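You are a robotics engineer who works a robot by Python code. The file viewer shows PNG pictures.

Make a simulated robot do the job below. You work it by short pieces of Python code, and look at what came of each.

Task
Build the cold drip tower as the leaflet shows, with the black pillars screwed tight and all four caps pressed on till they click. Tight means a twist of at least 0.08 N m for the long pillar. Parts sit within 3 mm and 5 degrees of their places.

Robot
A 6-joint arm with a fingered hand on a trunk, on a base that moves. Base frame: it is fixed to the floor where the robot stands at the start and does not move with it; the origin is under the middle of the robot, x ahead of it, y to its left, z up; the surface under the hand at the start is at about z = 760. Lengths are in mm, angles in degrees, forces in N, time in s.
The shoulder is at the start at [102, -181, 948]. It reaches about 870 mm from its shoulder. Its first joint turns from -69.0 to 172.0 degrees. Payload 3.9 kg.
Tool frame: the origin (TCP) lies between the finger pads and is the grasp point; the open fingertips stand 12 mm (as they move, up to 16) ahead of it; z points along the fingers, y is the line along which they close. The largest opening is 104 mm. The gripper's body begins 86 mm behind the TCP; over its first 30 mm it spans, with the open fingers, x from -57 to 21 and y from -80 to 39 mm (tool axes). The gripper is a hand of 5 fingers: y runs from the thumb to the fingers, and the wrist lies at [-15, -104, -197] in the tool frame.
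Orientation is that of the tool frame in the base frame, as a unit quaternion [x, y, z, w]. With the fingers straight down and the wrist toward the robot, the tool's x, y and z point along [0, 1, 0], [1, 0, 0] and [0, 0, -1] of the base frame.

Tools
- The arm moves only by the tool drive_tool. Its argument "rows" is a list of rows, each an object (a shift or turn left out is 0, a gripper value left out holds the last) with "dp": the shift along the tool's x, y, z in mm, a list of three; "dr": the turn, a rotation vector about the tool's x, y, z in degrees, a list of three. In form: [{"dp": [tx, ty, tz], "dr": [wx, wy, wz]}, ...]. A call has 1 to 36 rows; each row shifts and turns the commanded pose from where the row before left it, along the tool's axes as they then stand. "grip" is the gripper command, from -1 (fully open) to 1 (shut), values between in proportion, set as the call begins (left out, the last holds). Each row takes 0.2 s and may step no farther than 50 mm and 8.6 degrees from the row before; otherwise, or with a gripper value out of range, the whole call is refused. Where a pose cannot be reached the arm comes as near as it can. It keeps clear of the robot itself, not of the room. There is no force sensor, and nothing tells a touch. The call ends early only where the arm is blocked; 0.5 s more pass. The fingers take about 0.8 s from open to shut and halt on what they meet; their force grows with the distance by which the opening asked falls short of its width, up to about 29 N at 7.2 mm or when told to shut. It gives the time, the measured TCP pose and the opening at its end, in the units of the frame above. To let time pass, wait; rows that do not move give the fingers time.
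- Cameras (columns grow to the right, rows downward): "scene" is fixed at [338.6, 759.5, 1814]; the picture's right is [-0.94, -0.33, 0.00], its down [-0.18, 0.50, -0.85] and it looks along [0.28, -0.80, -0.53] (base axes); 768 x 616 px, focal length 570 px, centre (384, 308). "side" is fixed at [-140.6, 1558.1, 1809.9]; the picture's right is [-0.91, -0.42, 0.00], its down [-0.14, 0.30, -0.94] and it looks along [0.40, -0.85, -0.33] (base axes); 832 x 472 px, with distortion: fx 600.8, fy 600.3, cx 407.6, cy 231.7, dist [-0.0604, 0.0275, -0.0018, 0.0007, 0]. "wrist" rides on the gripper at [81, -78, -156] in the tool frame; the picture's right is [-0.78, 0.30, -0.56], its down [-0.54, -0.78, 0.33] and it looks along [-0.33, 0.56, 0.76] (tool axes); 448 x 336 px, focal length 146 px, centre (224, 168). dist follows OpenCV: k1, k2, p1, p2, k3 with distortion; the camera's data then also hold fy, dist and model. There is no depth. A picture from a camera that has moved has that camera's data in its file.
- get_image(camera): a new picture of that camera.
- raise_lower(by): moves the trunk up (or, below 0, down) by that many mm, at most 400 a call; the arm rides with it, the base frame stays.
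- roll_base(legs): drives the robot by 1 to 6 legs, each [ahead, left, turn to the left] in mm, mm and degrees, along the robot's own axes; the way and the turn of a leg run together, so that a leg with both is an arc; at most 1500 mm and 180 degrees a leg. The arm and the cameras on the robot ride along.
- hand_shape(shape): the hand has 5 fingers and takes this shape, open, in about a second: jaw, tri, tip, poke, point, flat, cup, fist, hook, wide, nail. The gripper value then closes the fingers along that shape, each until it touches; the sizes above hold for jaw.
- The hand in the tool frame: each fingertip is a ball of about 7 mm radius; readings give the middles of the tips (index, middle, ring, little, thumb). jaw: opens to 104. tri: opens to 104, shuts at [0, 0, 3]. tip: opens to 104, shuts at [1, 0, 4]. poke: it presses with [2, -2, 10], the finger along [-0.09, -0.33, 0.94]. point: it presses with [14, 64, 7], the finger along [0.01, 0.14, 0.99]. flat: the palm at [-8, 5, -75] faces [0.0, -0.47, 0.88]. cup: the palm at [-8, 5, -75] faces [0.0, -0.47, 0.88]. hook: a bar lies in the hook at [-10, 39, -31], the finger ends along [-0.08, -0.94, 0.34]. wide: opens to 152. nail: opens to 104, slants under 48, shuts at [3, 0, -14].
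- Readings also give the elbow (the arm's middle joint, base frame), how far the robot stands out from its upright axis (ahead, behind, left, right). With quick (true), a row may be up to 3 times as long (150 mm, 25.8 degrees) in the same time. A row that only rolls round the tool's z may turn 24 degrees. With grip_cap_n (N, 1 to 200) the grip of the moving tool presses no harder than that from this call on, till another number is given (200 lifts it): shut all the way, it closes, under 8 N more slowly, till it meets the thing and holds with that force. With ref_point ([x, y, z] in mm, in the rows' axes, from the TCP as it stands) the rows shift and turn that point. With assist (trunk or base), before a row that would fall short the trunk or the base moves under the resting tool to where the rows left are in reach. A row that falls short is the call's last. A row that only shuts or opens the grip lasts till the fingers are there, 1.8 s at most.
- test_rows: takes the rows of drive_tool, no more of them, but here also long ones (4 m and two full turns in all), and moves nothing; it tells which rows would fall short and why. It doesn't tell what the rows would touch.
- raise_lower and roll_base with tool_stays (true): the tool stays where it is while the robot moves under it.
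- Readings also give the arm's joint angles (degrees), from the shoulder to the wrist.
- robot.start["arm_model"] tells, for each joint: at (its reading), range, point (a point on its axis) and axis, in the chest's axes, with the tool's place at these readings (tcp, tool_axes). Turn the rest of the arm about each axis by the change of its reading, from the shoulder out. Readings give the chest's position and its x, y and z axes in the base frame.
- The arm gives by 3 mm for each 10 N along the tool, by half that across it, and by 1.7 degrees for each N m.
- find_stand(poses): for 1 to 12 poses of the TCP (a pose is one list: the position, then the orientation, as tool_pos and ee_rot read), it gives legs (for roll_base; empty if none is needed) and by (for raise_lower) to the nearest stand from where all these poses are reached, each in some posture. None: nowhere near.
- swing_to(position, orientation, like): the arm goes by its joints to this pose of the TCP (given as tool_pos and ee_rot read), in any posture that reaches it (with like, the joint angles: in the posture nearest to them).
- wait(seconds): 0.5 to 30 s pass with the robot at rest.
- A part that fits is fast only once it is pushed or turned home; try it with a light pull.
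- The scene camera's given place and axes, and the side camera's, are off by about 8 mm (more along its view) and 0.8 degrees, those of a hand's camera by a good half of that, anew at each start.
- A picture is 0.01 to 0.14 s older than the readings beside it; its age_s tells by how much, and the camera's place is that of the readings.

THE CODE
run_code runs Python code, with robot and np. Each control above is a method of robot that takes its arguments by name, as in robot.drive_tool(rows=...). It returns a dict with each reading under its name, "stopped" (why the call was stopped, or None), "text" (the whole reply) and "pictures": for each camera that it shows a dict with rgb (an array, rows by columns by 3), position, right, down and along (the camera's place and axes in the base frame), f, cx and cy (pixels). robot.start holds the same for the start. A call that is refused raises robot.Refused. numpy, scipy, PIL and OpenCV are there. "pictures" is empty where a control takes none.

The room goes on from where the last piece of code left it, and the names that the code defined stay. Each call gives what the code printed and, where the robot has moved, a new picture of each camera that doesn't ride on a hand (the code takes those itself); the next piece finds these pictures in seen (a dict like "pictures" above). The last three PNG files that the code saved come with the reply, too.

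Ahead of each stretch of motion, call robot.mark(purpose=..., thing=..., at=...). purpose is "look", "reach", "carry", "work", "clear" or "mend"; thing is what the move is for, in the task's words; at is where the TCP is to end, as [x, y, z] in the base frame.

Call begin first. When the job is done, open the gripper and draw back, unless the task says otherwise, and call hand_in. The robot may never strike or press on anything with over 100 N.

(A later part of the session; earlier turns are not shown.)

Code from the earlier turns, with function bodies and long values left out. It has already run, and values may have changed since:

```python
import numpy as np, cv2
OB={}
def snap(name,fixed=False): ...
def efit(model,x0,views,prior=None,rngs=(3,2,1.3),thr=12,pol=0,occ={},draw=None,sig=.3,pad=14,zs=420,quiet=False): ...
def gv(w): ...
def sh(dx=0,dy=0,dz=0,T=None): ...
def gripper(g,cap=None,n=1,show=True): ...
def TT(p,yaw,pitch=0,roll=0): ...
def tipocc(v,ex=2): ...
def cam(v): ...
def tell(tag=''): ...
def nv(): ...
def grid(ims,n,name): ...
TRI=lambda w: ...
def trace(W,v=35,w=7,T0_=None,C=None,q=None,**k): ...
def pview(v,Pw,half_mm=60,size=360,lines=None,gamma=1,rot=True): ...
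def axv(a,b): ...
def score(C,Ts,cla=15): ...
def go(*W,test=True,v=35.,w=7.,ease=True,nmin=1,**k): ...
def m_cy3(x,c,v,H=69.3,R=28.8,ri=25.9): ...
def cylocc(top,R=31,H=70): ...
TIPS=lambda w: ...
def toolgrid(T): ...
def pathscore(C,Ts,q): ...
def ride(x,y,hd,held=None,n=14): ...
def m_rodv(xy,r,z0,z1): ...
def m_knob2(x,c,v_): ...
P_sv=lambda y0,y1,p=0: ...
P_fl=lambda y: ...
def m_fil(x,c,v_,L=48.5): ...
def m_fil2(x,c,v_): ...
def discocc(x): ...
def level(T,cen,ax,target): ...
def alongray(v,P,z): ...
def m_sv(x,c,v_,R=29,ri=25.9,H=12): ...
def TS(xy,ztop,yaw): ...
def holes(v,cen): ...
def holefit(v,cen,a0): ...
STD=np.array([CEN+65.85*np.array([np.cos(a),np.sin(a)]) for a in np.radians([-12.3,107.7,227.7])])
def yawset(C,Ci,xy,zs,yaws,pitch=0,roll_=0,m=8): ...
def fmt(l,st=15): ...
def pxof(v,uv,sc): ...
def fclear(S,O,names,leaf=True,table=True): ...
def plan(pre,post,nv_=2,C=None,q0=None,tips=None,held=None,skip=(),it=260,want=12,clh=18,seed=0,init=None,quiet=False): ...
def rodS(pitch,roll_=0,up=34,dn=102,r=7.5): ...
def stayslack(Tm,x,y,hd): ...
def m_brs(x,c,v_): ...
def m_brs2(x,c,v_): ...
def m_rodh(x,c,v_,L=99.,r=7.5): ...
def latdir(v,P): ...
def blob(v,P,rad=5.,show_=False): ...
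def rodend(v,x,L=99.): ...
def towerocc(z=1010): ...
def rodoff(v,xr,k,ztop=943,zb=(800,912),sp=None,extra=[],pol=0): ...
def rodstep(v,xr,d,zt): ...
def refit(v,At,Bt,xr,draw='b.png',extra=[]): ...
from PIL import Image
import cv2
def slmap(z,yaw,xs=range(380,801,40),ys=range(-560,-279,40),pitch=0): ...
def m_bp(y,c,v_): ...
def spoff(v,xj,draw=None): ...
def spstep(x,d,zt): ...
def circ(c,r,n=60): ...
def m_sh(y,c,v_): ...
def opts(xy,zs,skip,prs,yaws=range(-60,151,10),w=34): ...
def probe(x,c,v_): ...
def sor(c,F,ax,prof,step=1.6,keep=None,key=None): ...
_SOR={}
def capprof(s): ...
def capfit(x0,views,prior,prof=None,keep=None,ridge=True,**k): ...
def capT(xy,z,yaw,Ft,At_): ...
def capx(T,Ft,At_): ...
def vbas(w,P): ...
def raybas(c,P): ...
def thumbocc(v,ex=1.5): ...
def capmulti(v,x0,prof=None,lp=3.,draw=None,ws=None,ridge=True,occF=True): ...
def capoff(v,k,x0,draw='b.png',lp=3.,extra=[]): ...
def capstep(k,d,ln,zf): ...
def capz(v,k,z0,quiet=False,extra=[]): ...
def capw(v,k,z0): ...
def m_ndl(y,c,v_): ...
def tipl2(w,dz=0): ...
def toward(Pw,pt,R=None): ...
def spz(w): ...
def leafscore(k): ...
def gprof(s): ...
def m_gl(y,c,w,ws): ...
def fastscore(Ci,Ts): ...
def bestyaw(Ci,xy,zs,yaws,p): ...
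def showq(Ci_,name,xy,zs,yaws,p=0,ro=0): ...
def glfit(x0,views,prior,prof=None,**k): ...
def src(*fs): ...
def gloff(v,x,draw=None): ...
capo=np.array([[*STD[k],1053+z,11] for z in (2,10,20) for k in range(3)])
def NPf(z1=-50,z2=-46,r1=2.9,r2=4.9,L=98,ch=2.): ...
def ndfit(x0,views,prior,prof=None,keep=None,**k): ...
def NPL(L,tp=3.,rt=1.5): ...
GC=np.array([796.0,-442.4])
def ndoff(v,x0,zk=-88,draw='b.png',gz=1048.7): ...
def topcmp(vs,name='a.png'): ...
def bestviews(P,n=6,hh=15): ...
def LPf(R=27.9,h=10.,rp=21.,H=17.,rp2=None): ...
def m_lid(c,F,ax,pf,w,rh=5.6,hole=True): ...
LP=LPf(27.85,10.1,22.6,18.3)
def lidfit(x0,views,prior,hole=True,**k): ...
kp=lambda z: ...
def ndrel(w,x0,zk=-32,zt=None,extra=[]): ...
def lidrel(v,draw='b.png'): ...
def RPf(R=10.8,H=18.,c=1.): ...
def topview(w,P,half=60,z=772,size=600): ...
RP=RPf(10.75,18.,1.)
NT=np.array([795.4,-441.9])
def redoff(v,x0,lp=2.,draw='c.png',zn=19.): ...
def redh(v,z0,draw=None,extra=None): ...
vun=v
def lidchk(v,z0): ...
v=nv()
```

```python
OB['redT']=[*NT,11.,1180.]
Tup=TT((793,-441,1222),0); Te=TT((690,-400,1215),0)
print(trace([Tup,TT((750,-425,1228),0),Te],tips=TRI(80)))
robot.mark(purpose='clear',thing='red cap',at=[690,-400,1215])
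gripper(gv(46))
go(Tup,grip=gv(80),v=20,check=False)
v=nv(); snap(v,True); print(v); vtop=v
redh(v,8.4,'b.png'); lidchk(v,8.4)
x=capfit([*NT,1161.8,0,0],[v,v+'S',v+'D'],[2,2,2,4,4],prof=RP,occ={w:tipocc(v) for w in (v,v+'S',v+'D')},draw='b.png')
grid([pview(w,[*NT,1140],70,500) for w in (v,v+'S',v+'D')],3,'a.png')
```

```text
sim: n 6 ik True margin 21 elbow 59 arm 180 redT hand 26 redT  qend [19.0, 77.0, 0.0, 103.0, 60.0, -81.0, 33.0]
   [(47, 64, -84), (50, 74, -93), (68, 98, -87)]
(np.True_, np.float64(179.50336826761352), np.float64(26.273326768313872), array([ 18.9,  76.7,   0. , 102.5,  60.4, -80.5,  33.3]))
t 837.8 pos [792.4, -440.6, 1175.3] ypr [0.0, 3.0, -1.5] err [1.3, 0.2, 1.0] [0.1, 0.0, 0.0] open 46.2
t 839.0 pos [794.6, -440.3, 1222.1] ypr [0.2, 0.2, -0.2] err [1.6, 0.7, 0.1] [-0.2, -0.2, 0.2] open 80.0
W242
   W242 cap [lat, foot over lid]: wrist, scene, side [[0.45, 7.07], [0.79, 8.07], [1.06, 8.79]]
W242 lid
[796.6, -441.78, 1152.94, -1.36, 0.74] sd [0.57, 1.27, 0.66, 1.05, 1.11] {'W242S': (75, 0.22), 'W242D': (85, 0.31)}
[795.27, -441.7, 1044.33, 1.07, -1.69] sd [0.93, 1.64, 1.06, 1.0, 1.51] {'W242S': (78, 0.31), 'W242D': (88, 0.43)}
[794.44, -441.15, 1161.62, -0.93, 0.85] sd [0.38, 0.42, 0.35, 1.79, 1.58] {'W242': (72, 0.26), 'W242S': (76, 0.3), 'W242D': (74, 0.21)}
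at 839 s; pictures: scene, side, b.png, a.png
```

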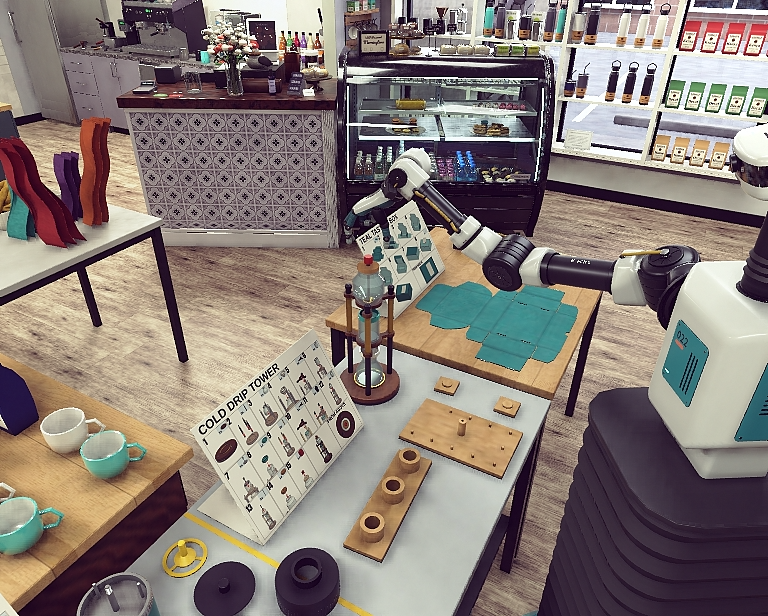

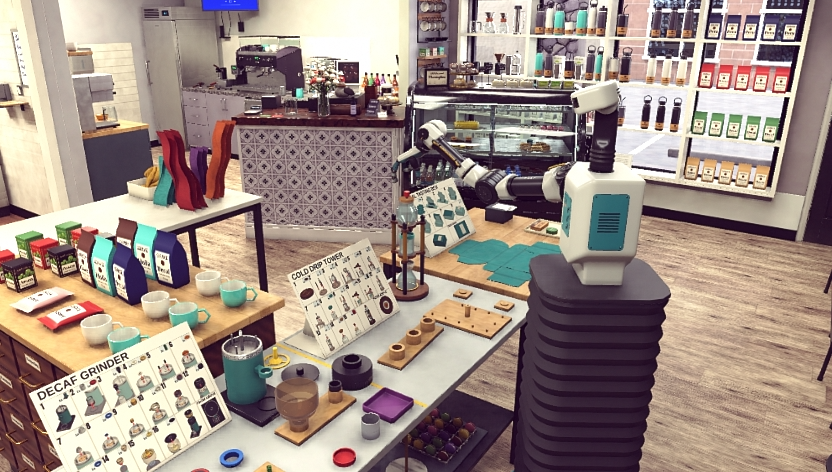

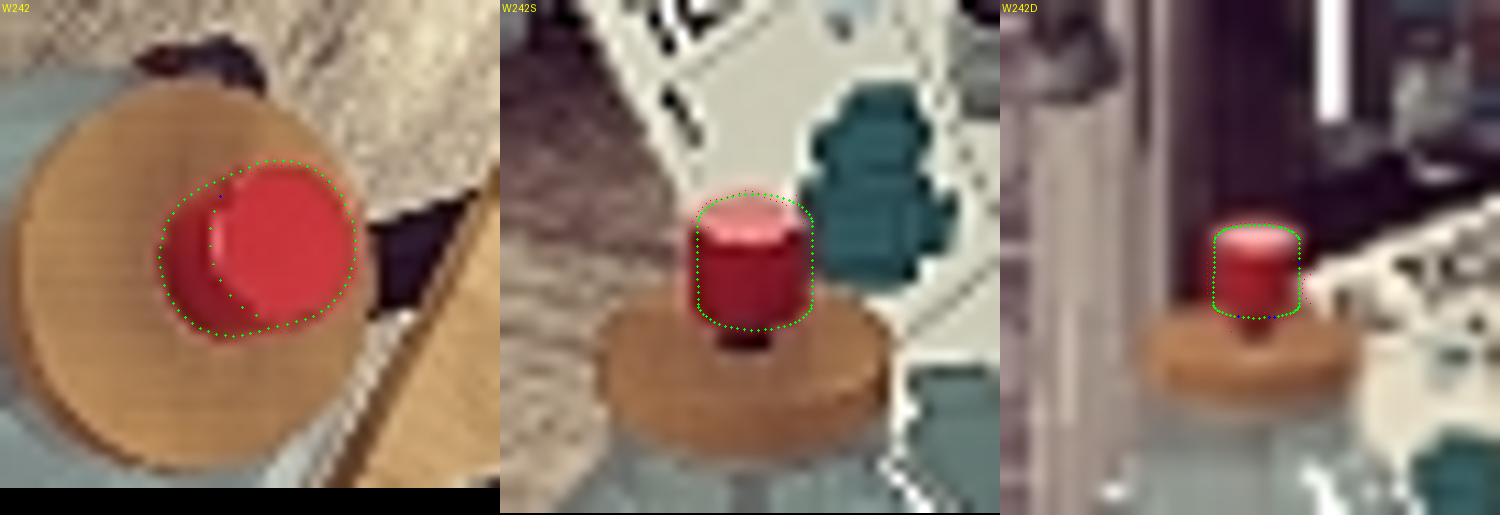

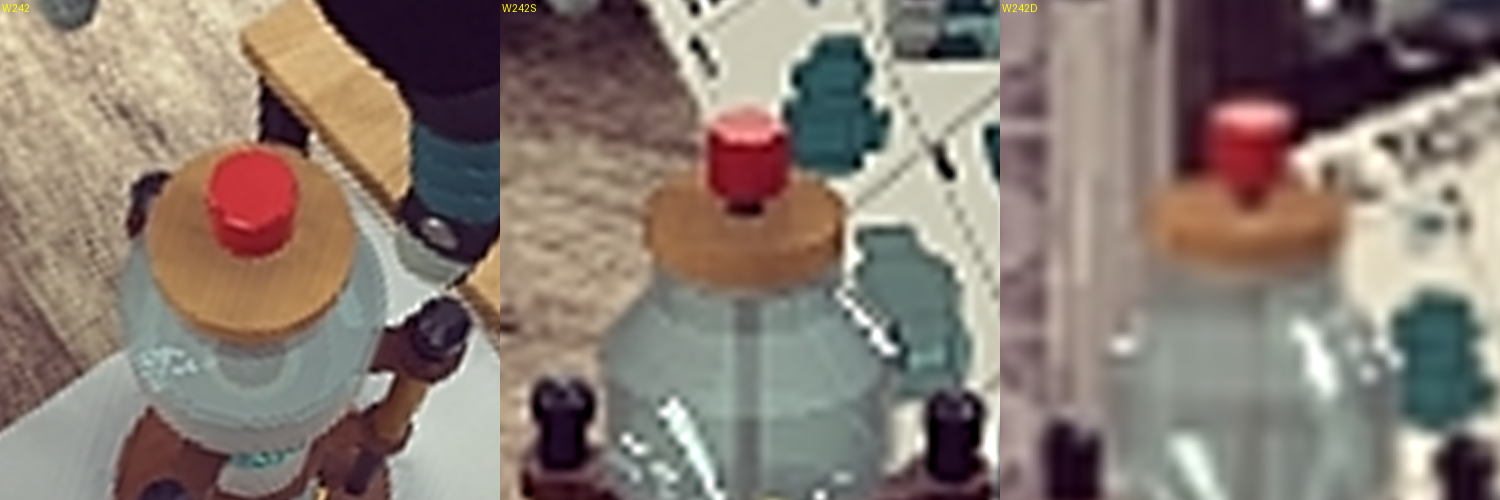

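```python
W=[TT((740,-410,1222),-8),TT((645,-350,1130),-28)]
r1=trace(W,tips=TRI(104))
if r1[0] and r1[2]>15:
    robot.mark(purpose='clear',thing='cold drip tower',at=[645,-350,1130])
    go(*W,grip=-1,check=False)
    tell(); v=nv(); snap(v,True); print(v)
    grid([pview(w,[*GC,970],235,700) for w in (v+'S',v+'D')],2,'a.png')
    grid([pview(v,[*GC,990],230,800)],1,'b.png')
```

```text
sim: n 8 ik True margin 12 elbow 67 arm 209 redT hand 31 redT  qend [14.0, 54.0, 0.0, 116.0, 26.0, -103.0, 61.0]
   [(46, 66, -91), (52, 90, -98), (57, 106, -100), (55, 114, -102)]
t 841.7 pos [645.7, -348.5, 1131.1] ypr [-28.2, 0.1, -0.1] err [0.7, 1.5, 1.1] [-0.1, -0.1, -0.2] open 102.6
 t 841.7 [645.7, -348.5, 1131.1] yaw -28.2 err [0.7, 1.5, 1.1] -0.15 open 102.6 [[9.0, 57.0, 2.8], [-9.6, 58.7, 4.3], [1.0, -58.8, 2.4]]
W243
at 842 s; pictures: scene, side, a.png, b.png
```

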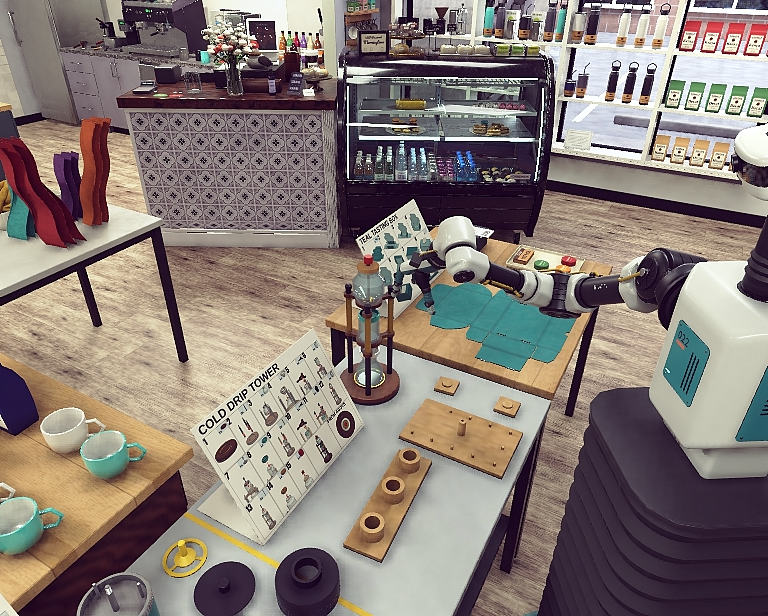

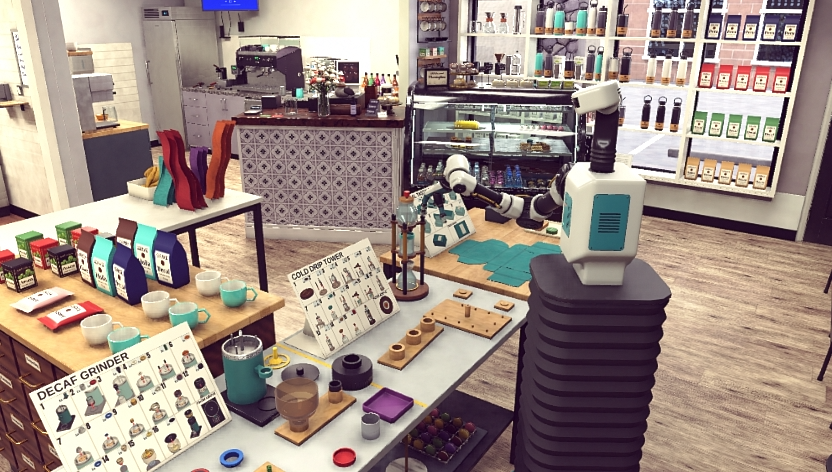

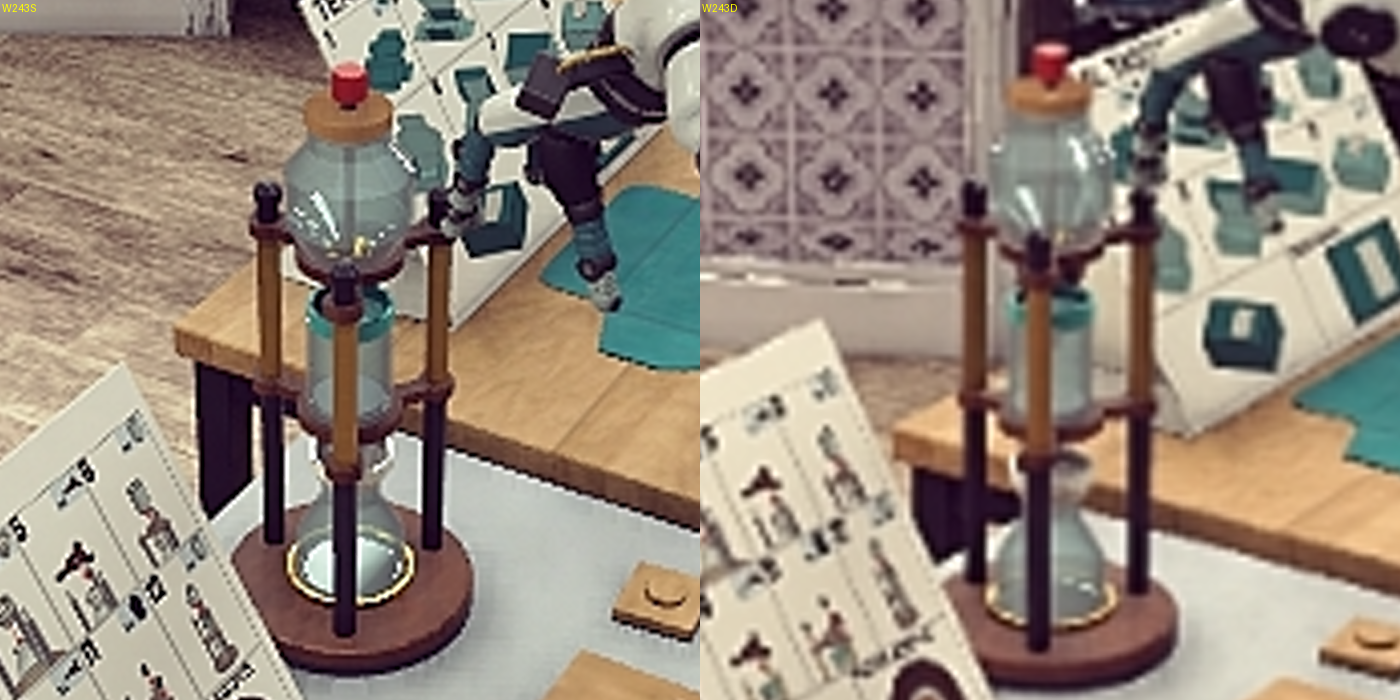

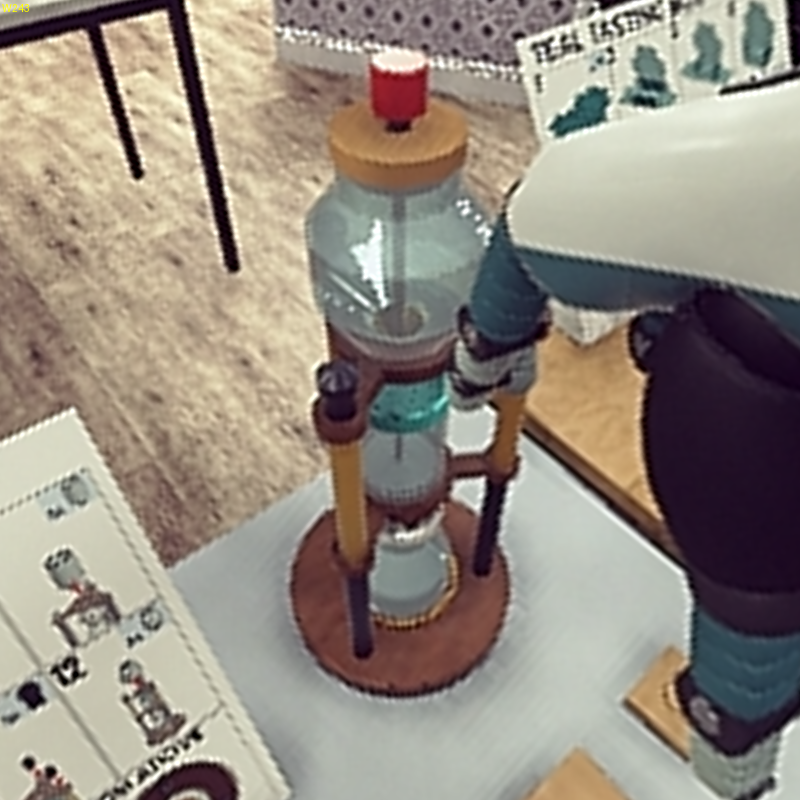

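```python
gl=np.array([[*GC,1049+z,r] for z,r in [(10,30),(28,44),(42,47),(58,44)]])
for w in ('W242',v):
    for k in range(3):
        try: capz(w,k,0.5,extra=[gl])
        except Exception as e: print(w,k,e)
ims=[]
for a,b in (('S',v+'S'),('D',v+'D')):
    A=cam(a)['rgb'].astype(float); B=cam(b)['rgb'].astype(float); d=np.abs(cv2.GaussianBlur(A,(0,0),1)-cv2.GaussianBlur(B,(0,0),1)).max(2)
    o=(B*.5).astype(np.uint8); o[d>28]=[255,0,255]; ims.append(Image.fromarray(o))
grid(ims,2,'a.png')
```

```text
cap foot over eyelet (scene, side) [np.float64(1.0), np.float64(1.2)] z [np.float64(1051.3), np.float64(1052.3)]
  cap foot over eyelet (scene, side) [np.float64(1.0), np.float64(0.8)] z [np.float64(1050.7), np.float64(1051.3)]
  cap foot over eyelet (scene, side) [np.float64(0.7), np.float64(-1.6)] z [np.float64(1050.9), np.float64(1048.6)]
  cap foot over eyelet (scene, side) [np.float64(0.9), np.float64(1.1)] z [np.float64(1051.1), np.float64(1052.2)]
  cap foot over eyelet (scene, side) [np.float64(0.9), np.float64(0.4)] z [np.float64(1050.6), np.float64(1050.8)]
  cap foot over eyelet (scene, side) [np.float64(1.2), np.float64(-1.7)] z [np.float64(1051.6), np.float64(1048.4)]
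at 842 s; pictures: a.png
```

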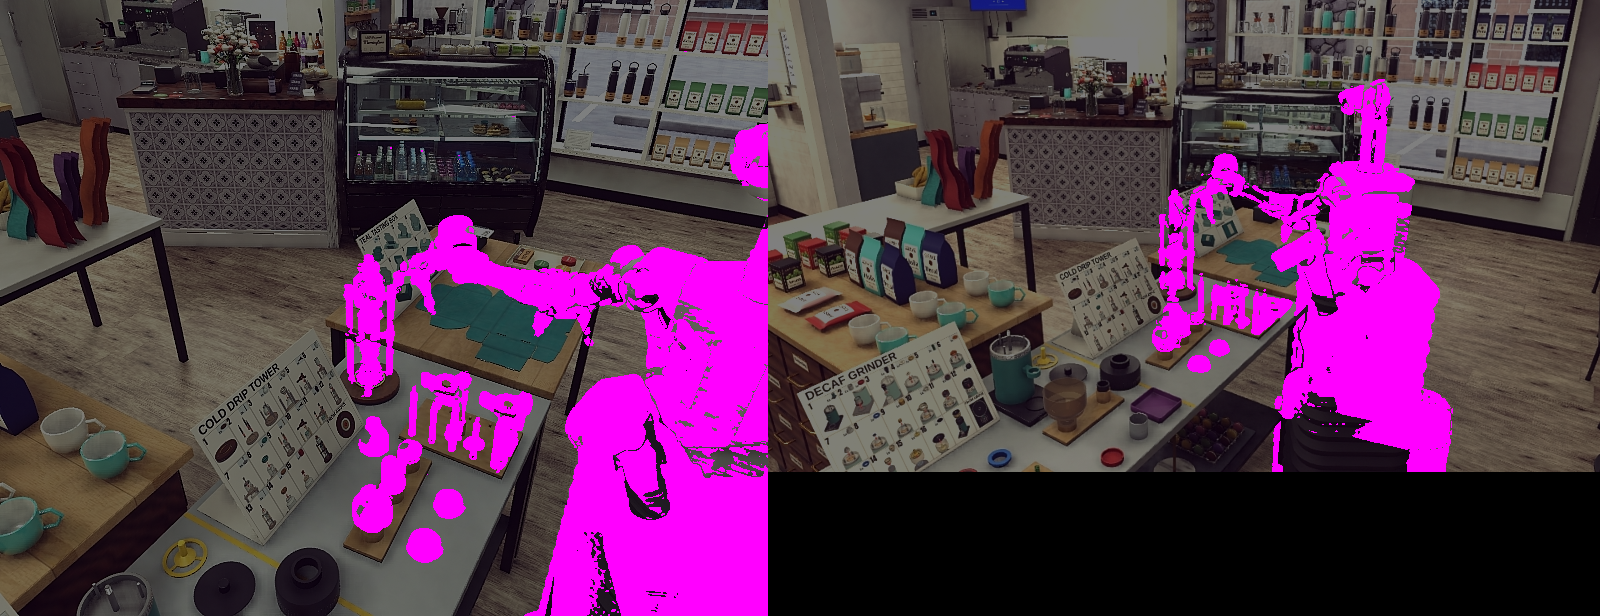

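```python
for k in range(3): capz('W204',k,0.5,extra=[gl])
grid([pview(w,[*STD[k],1060],25,300) for w in ('W204S','W242S') for k in range(3)],3,'a.png')
```

```text
cap foot over eyelet (scene, side) [np.float64(1.3), np.float64(1.6)] z [np.float64(1051.5), np.float64(1052.3)]
  cap foot over eyelet (scene, side) [np.float64(0.4), np.float64(3.5)] z [np.float64(1050.5), np.float64(1053.7)]
  cap foot over eyelet (scene, side) [np.float64(0.5), np.float64(-1.9)] z [np.float64(1050.7), np.float64(1048.6)]
at 842 s; pictures: a.png
```

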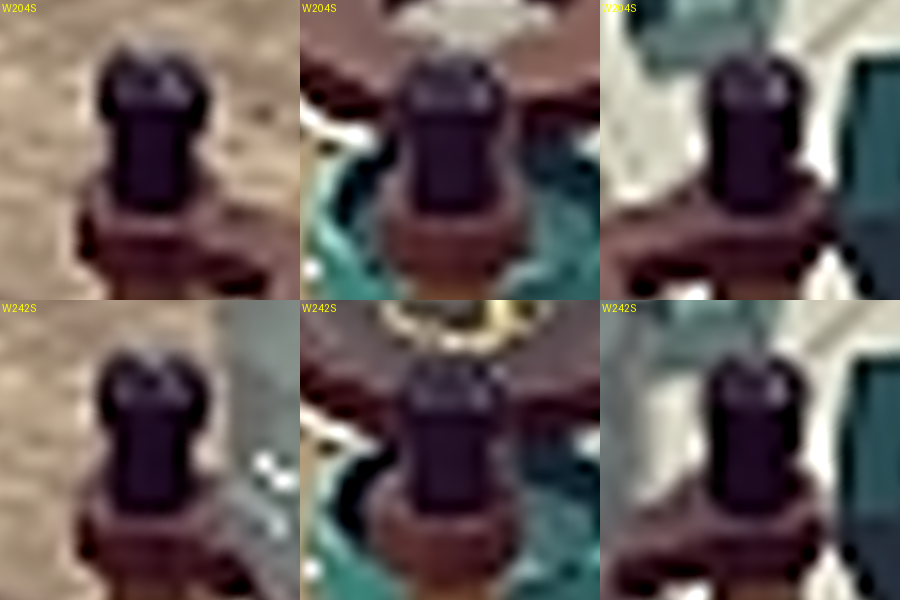

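Request:
hand_in()

```text
Handed in.
```

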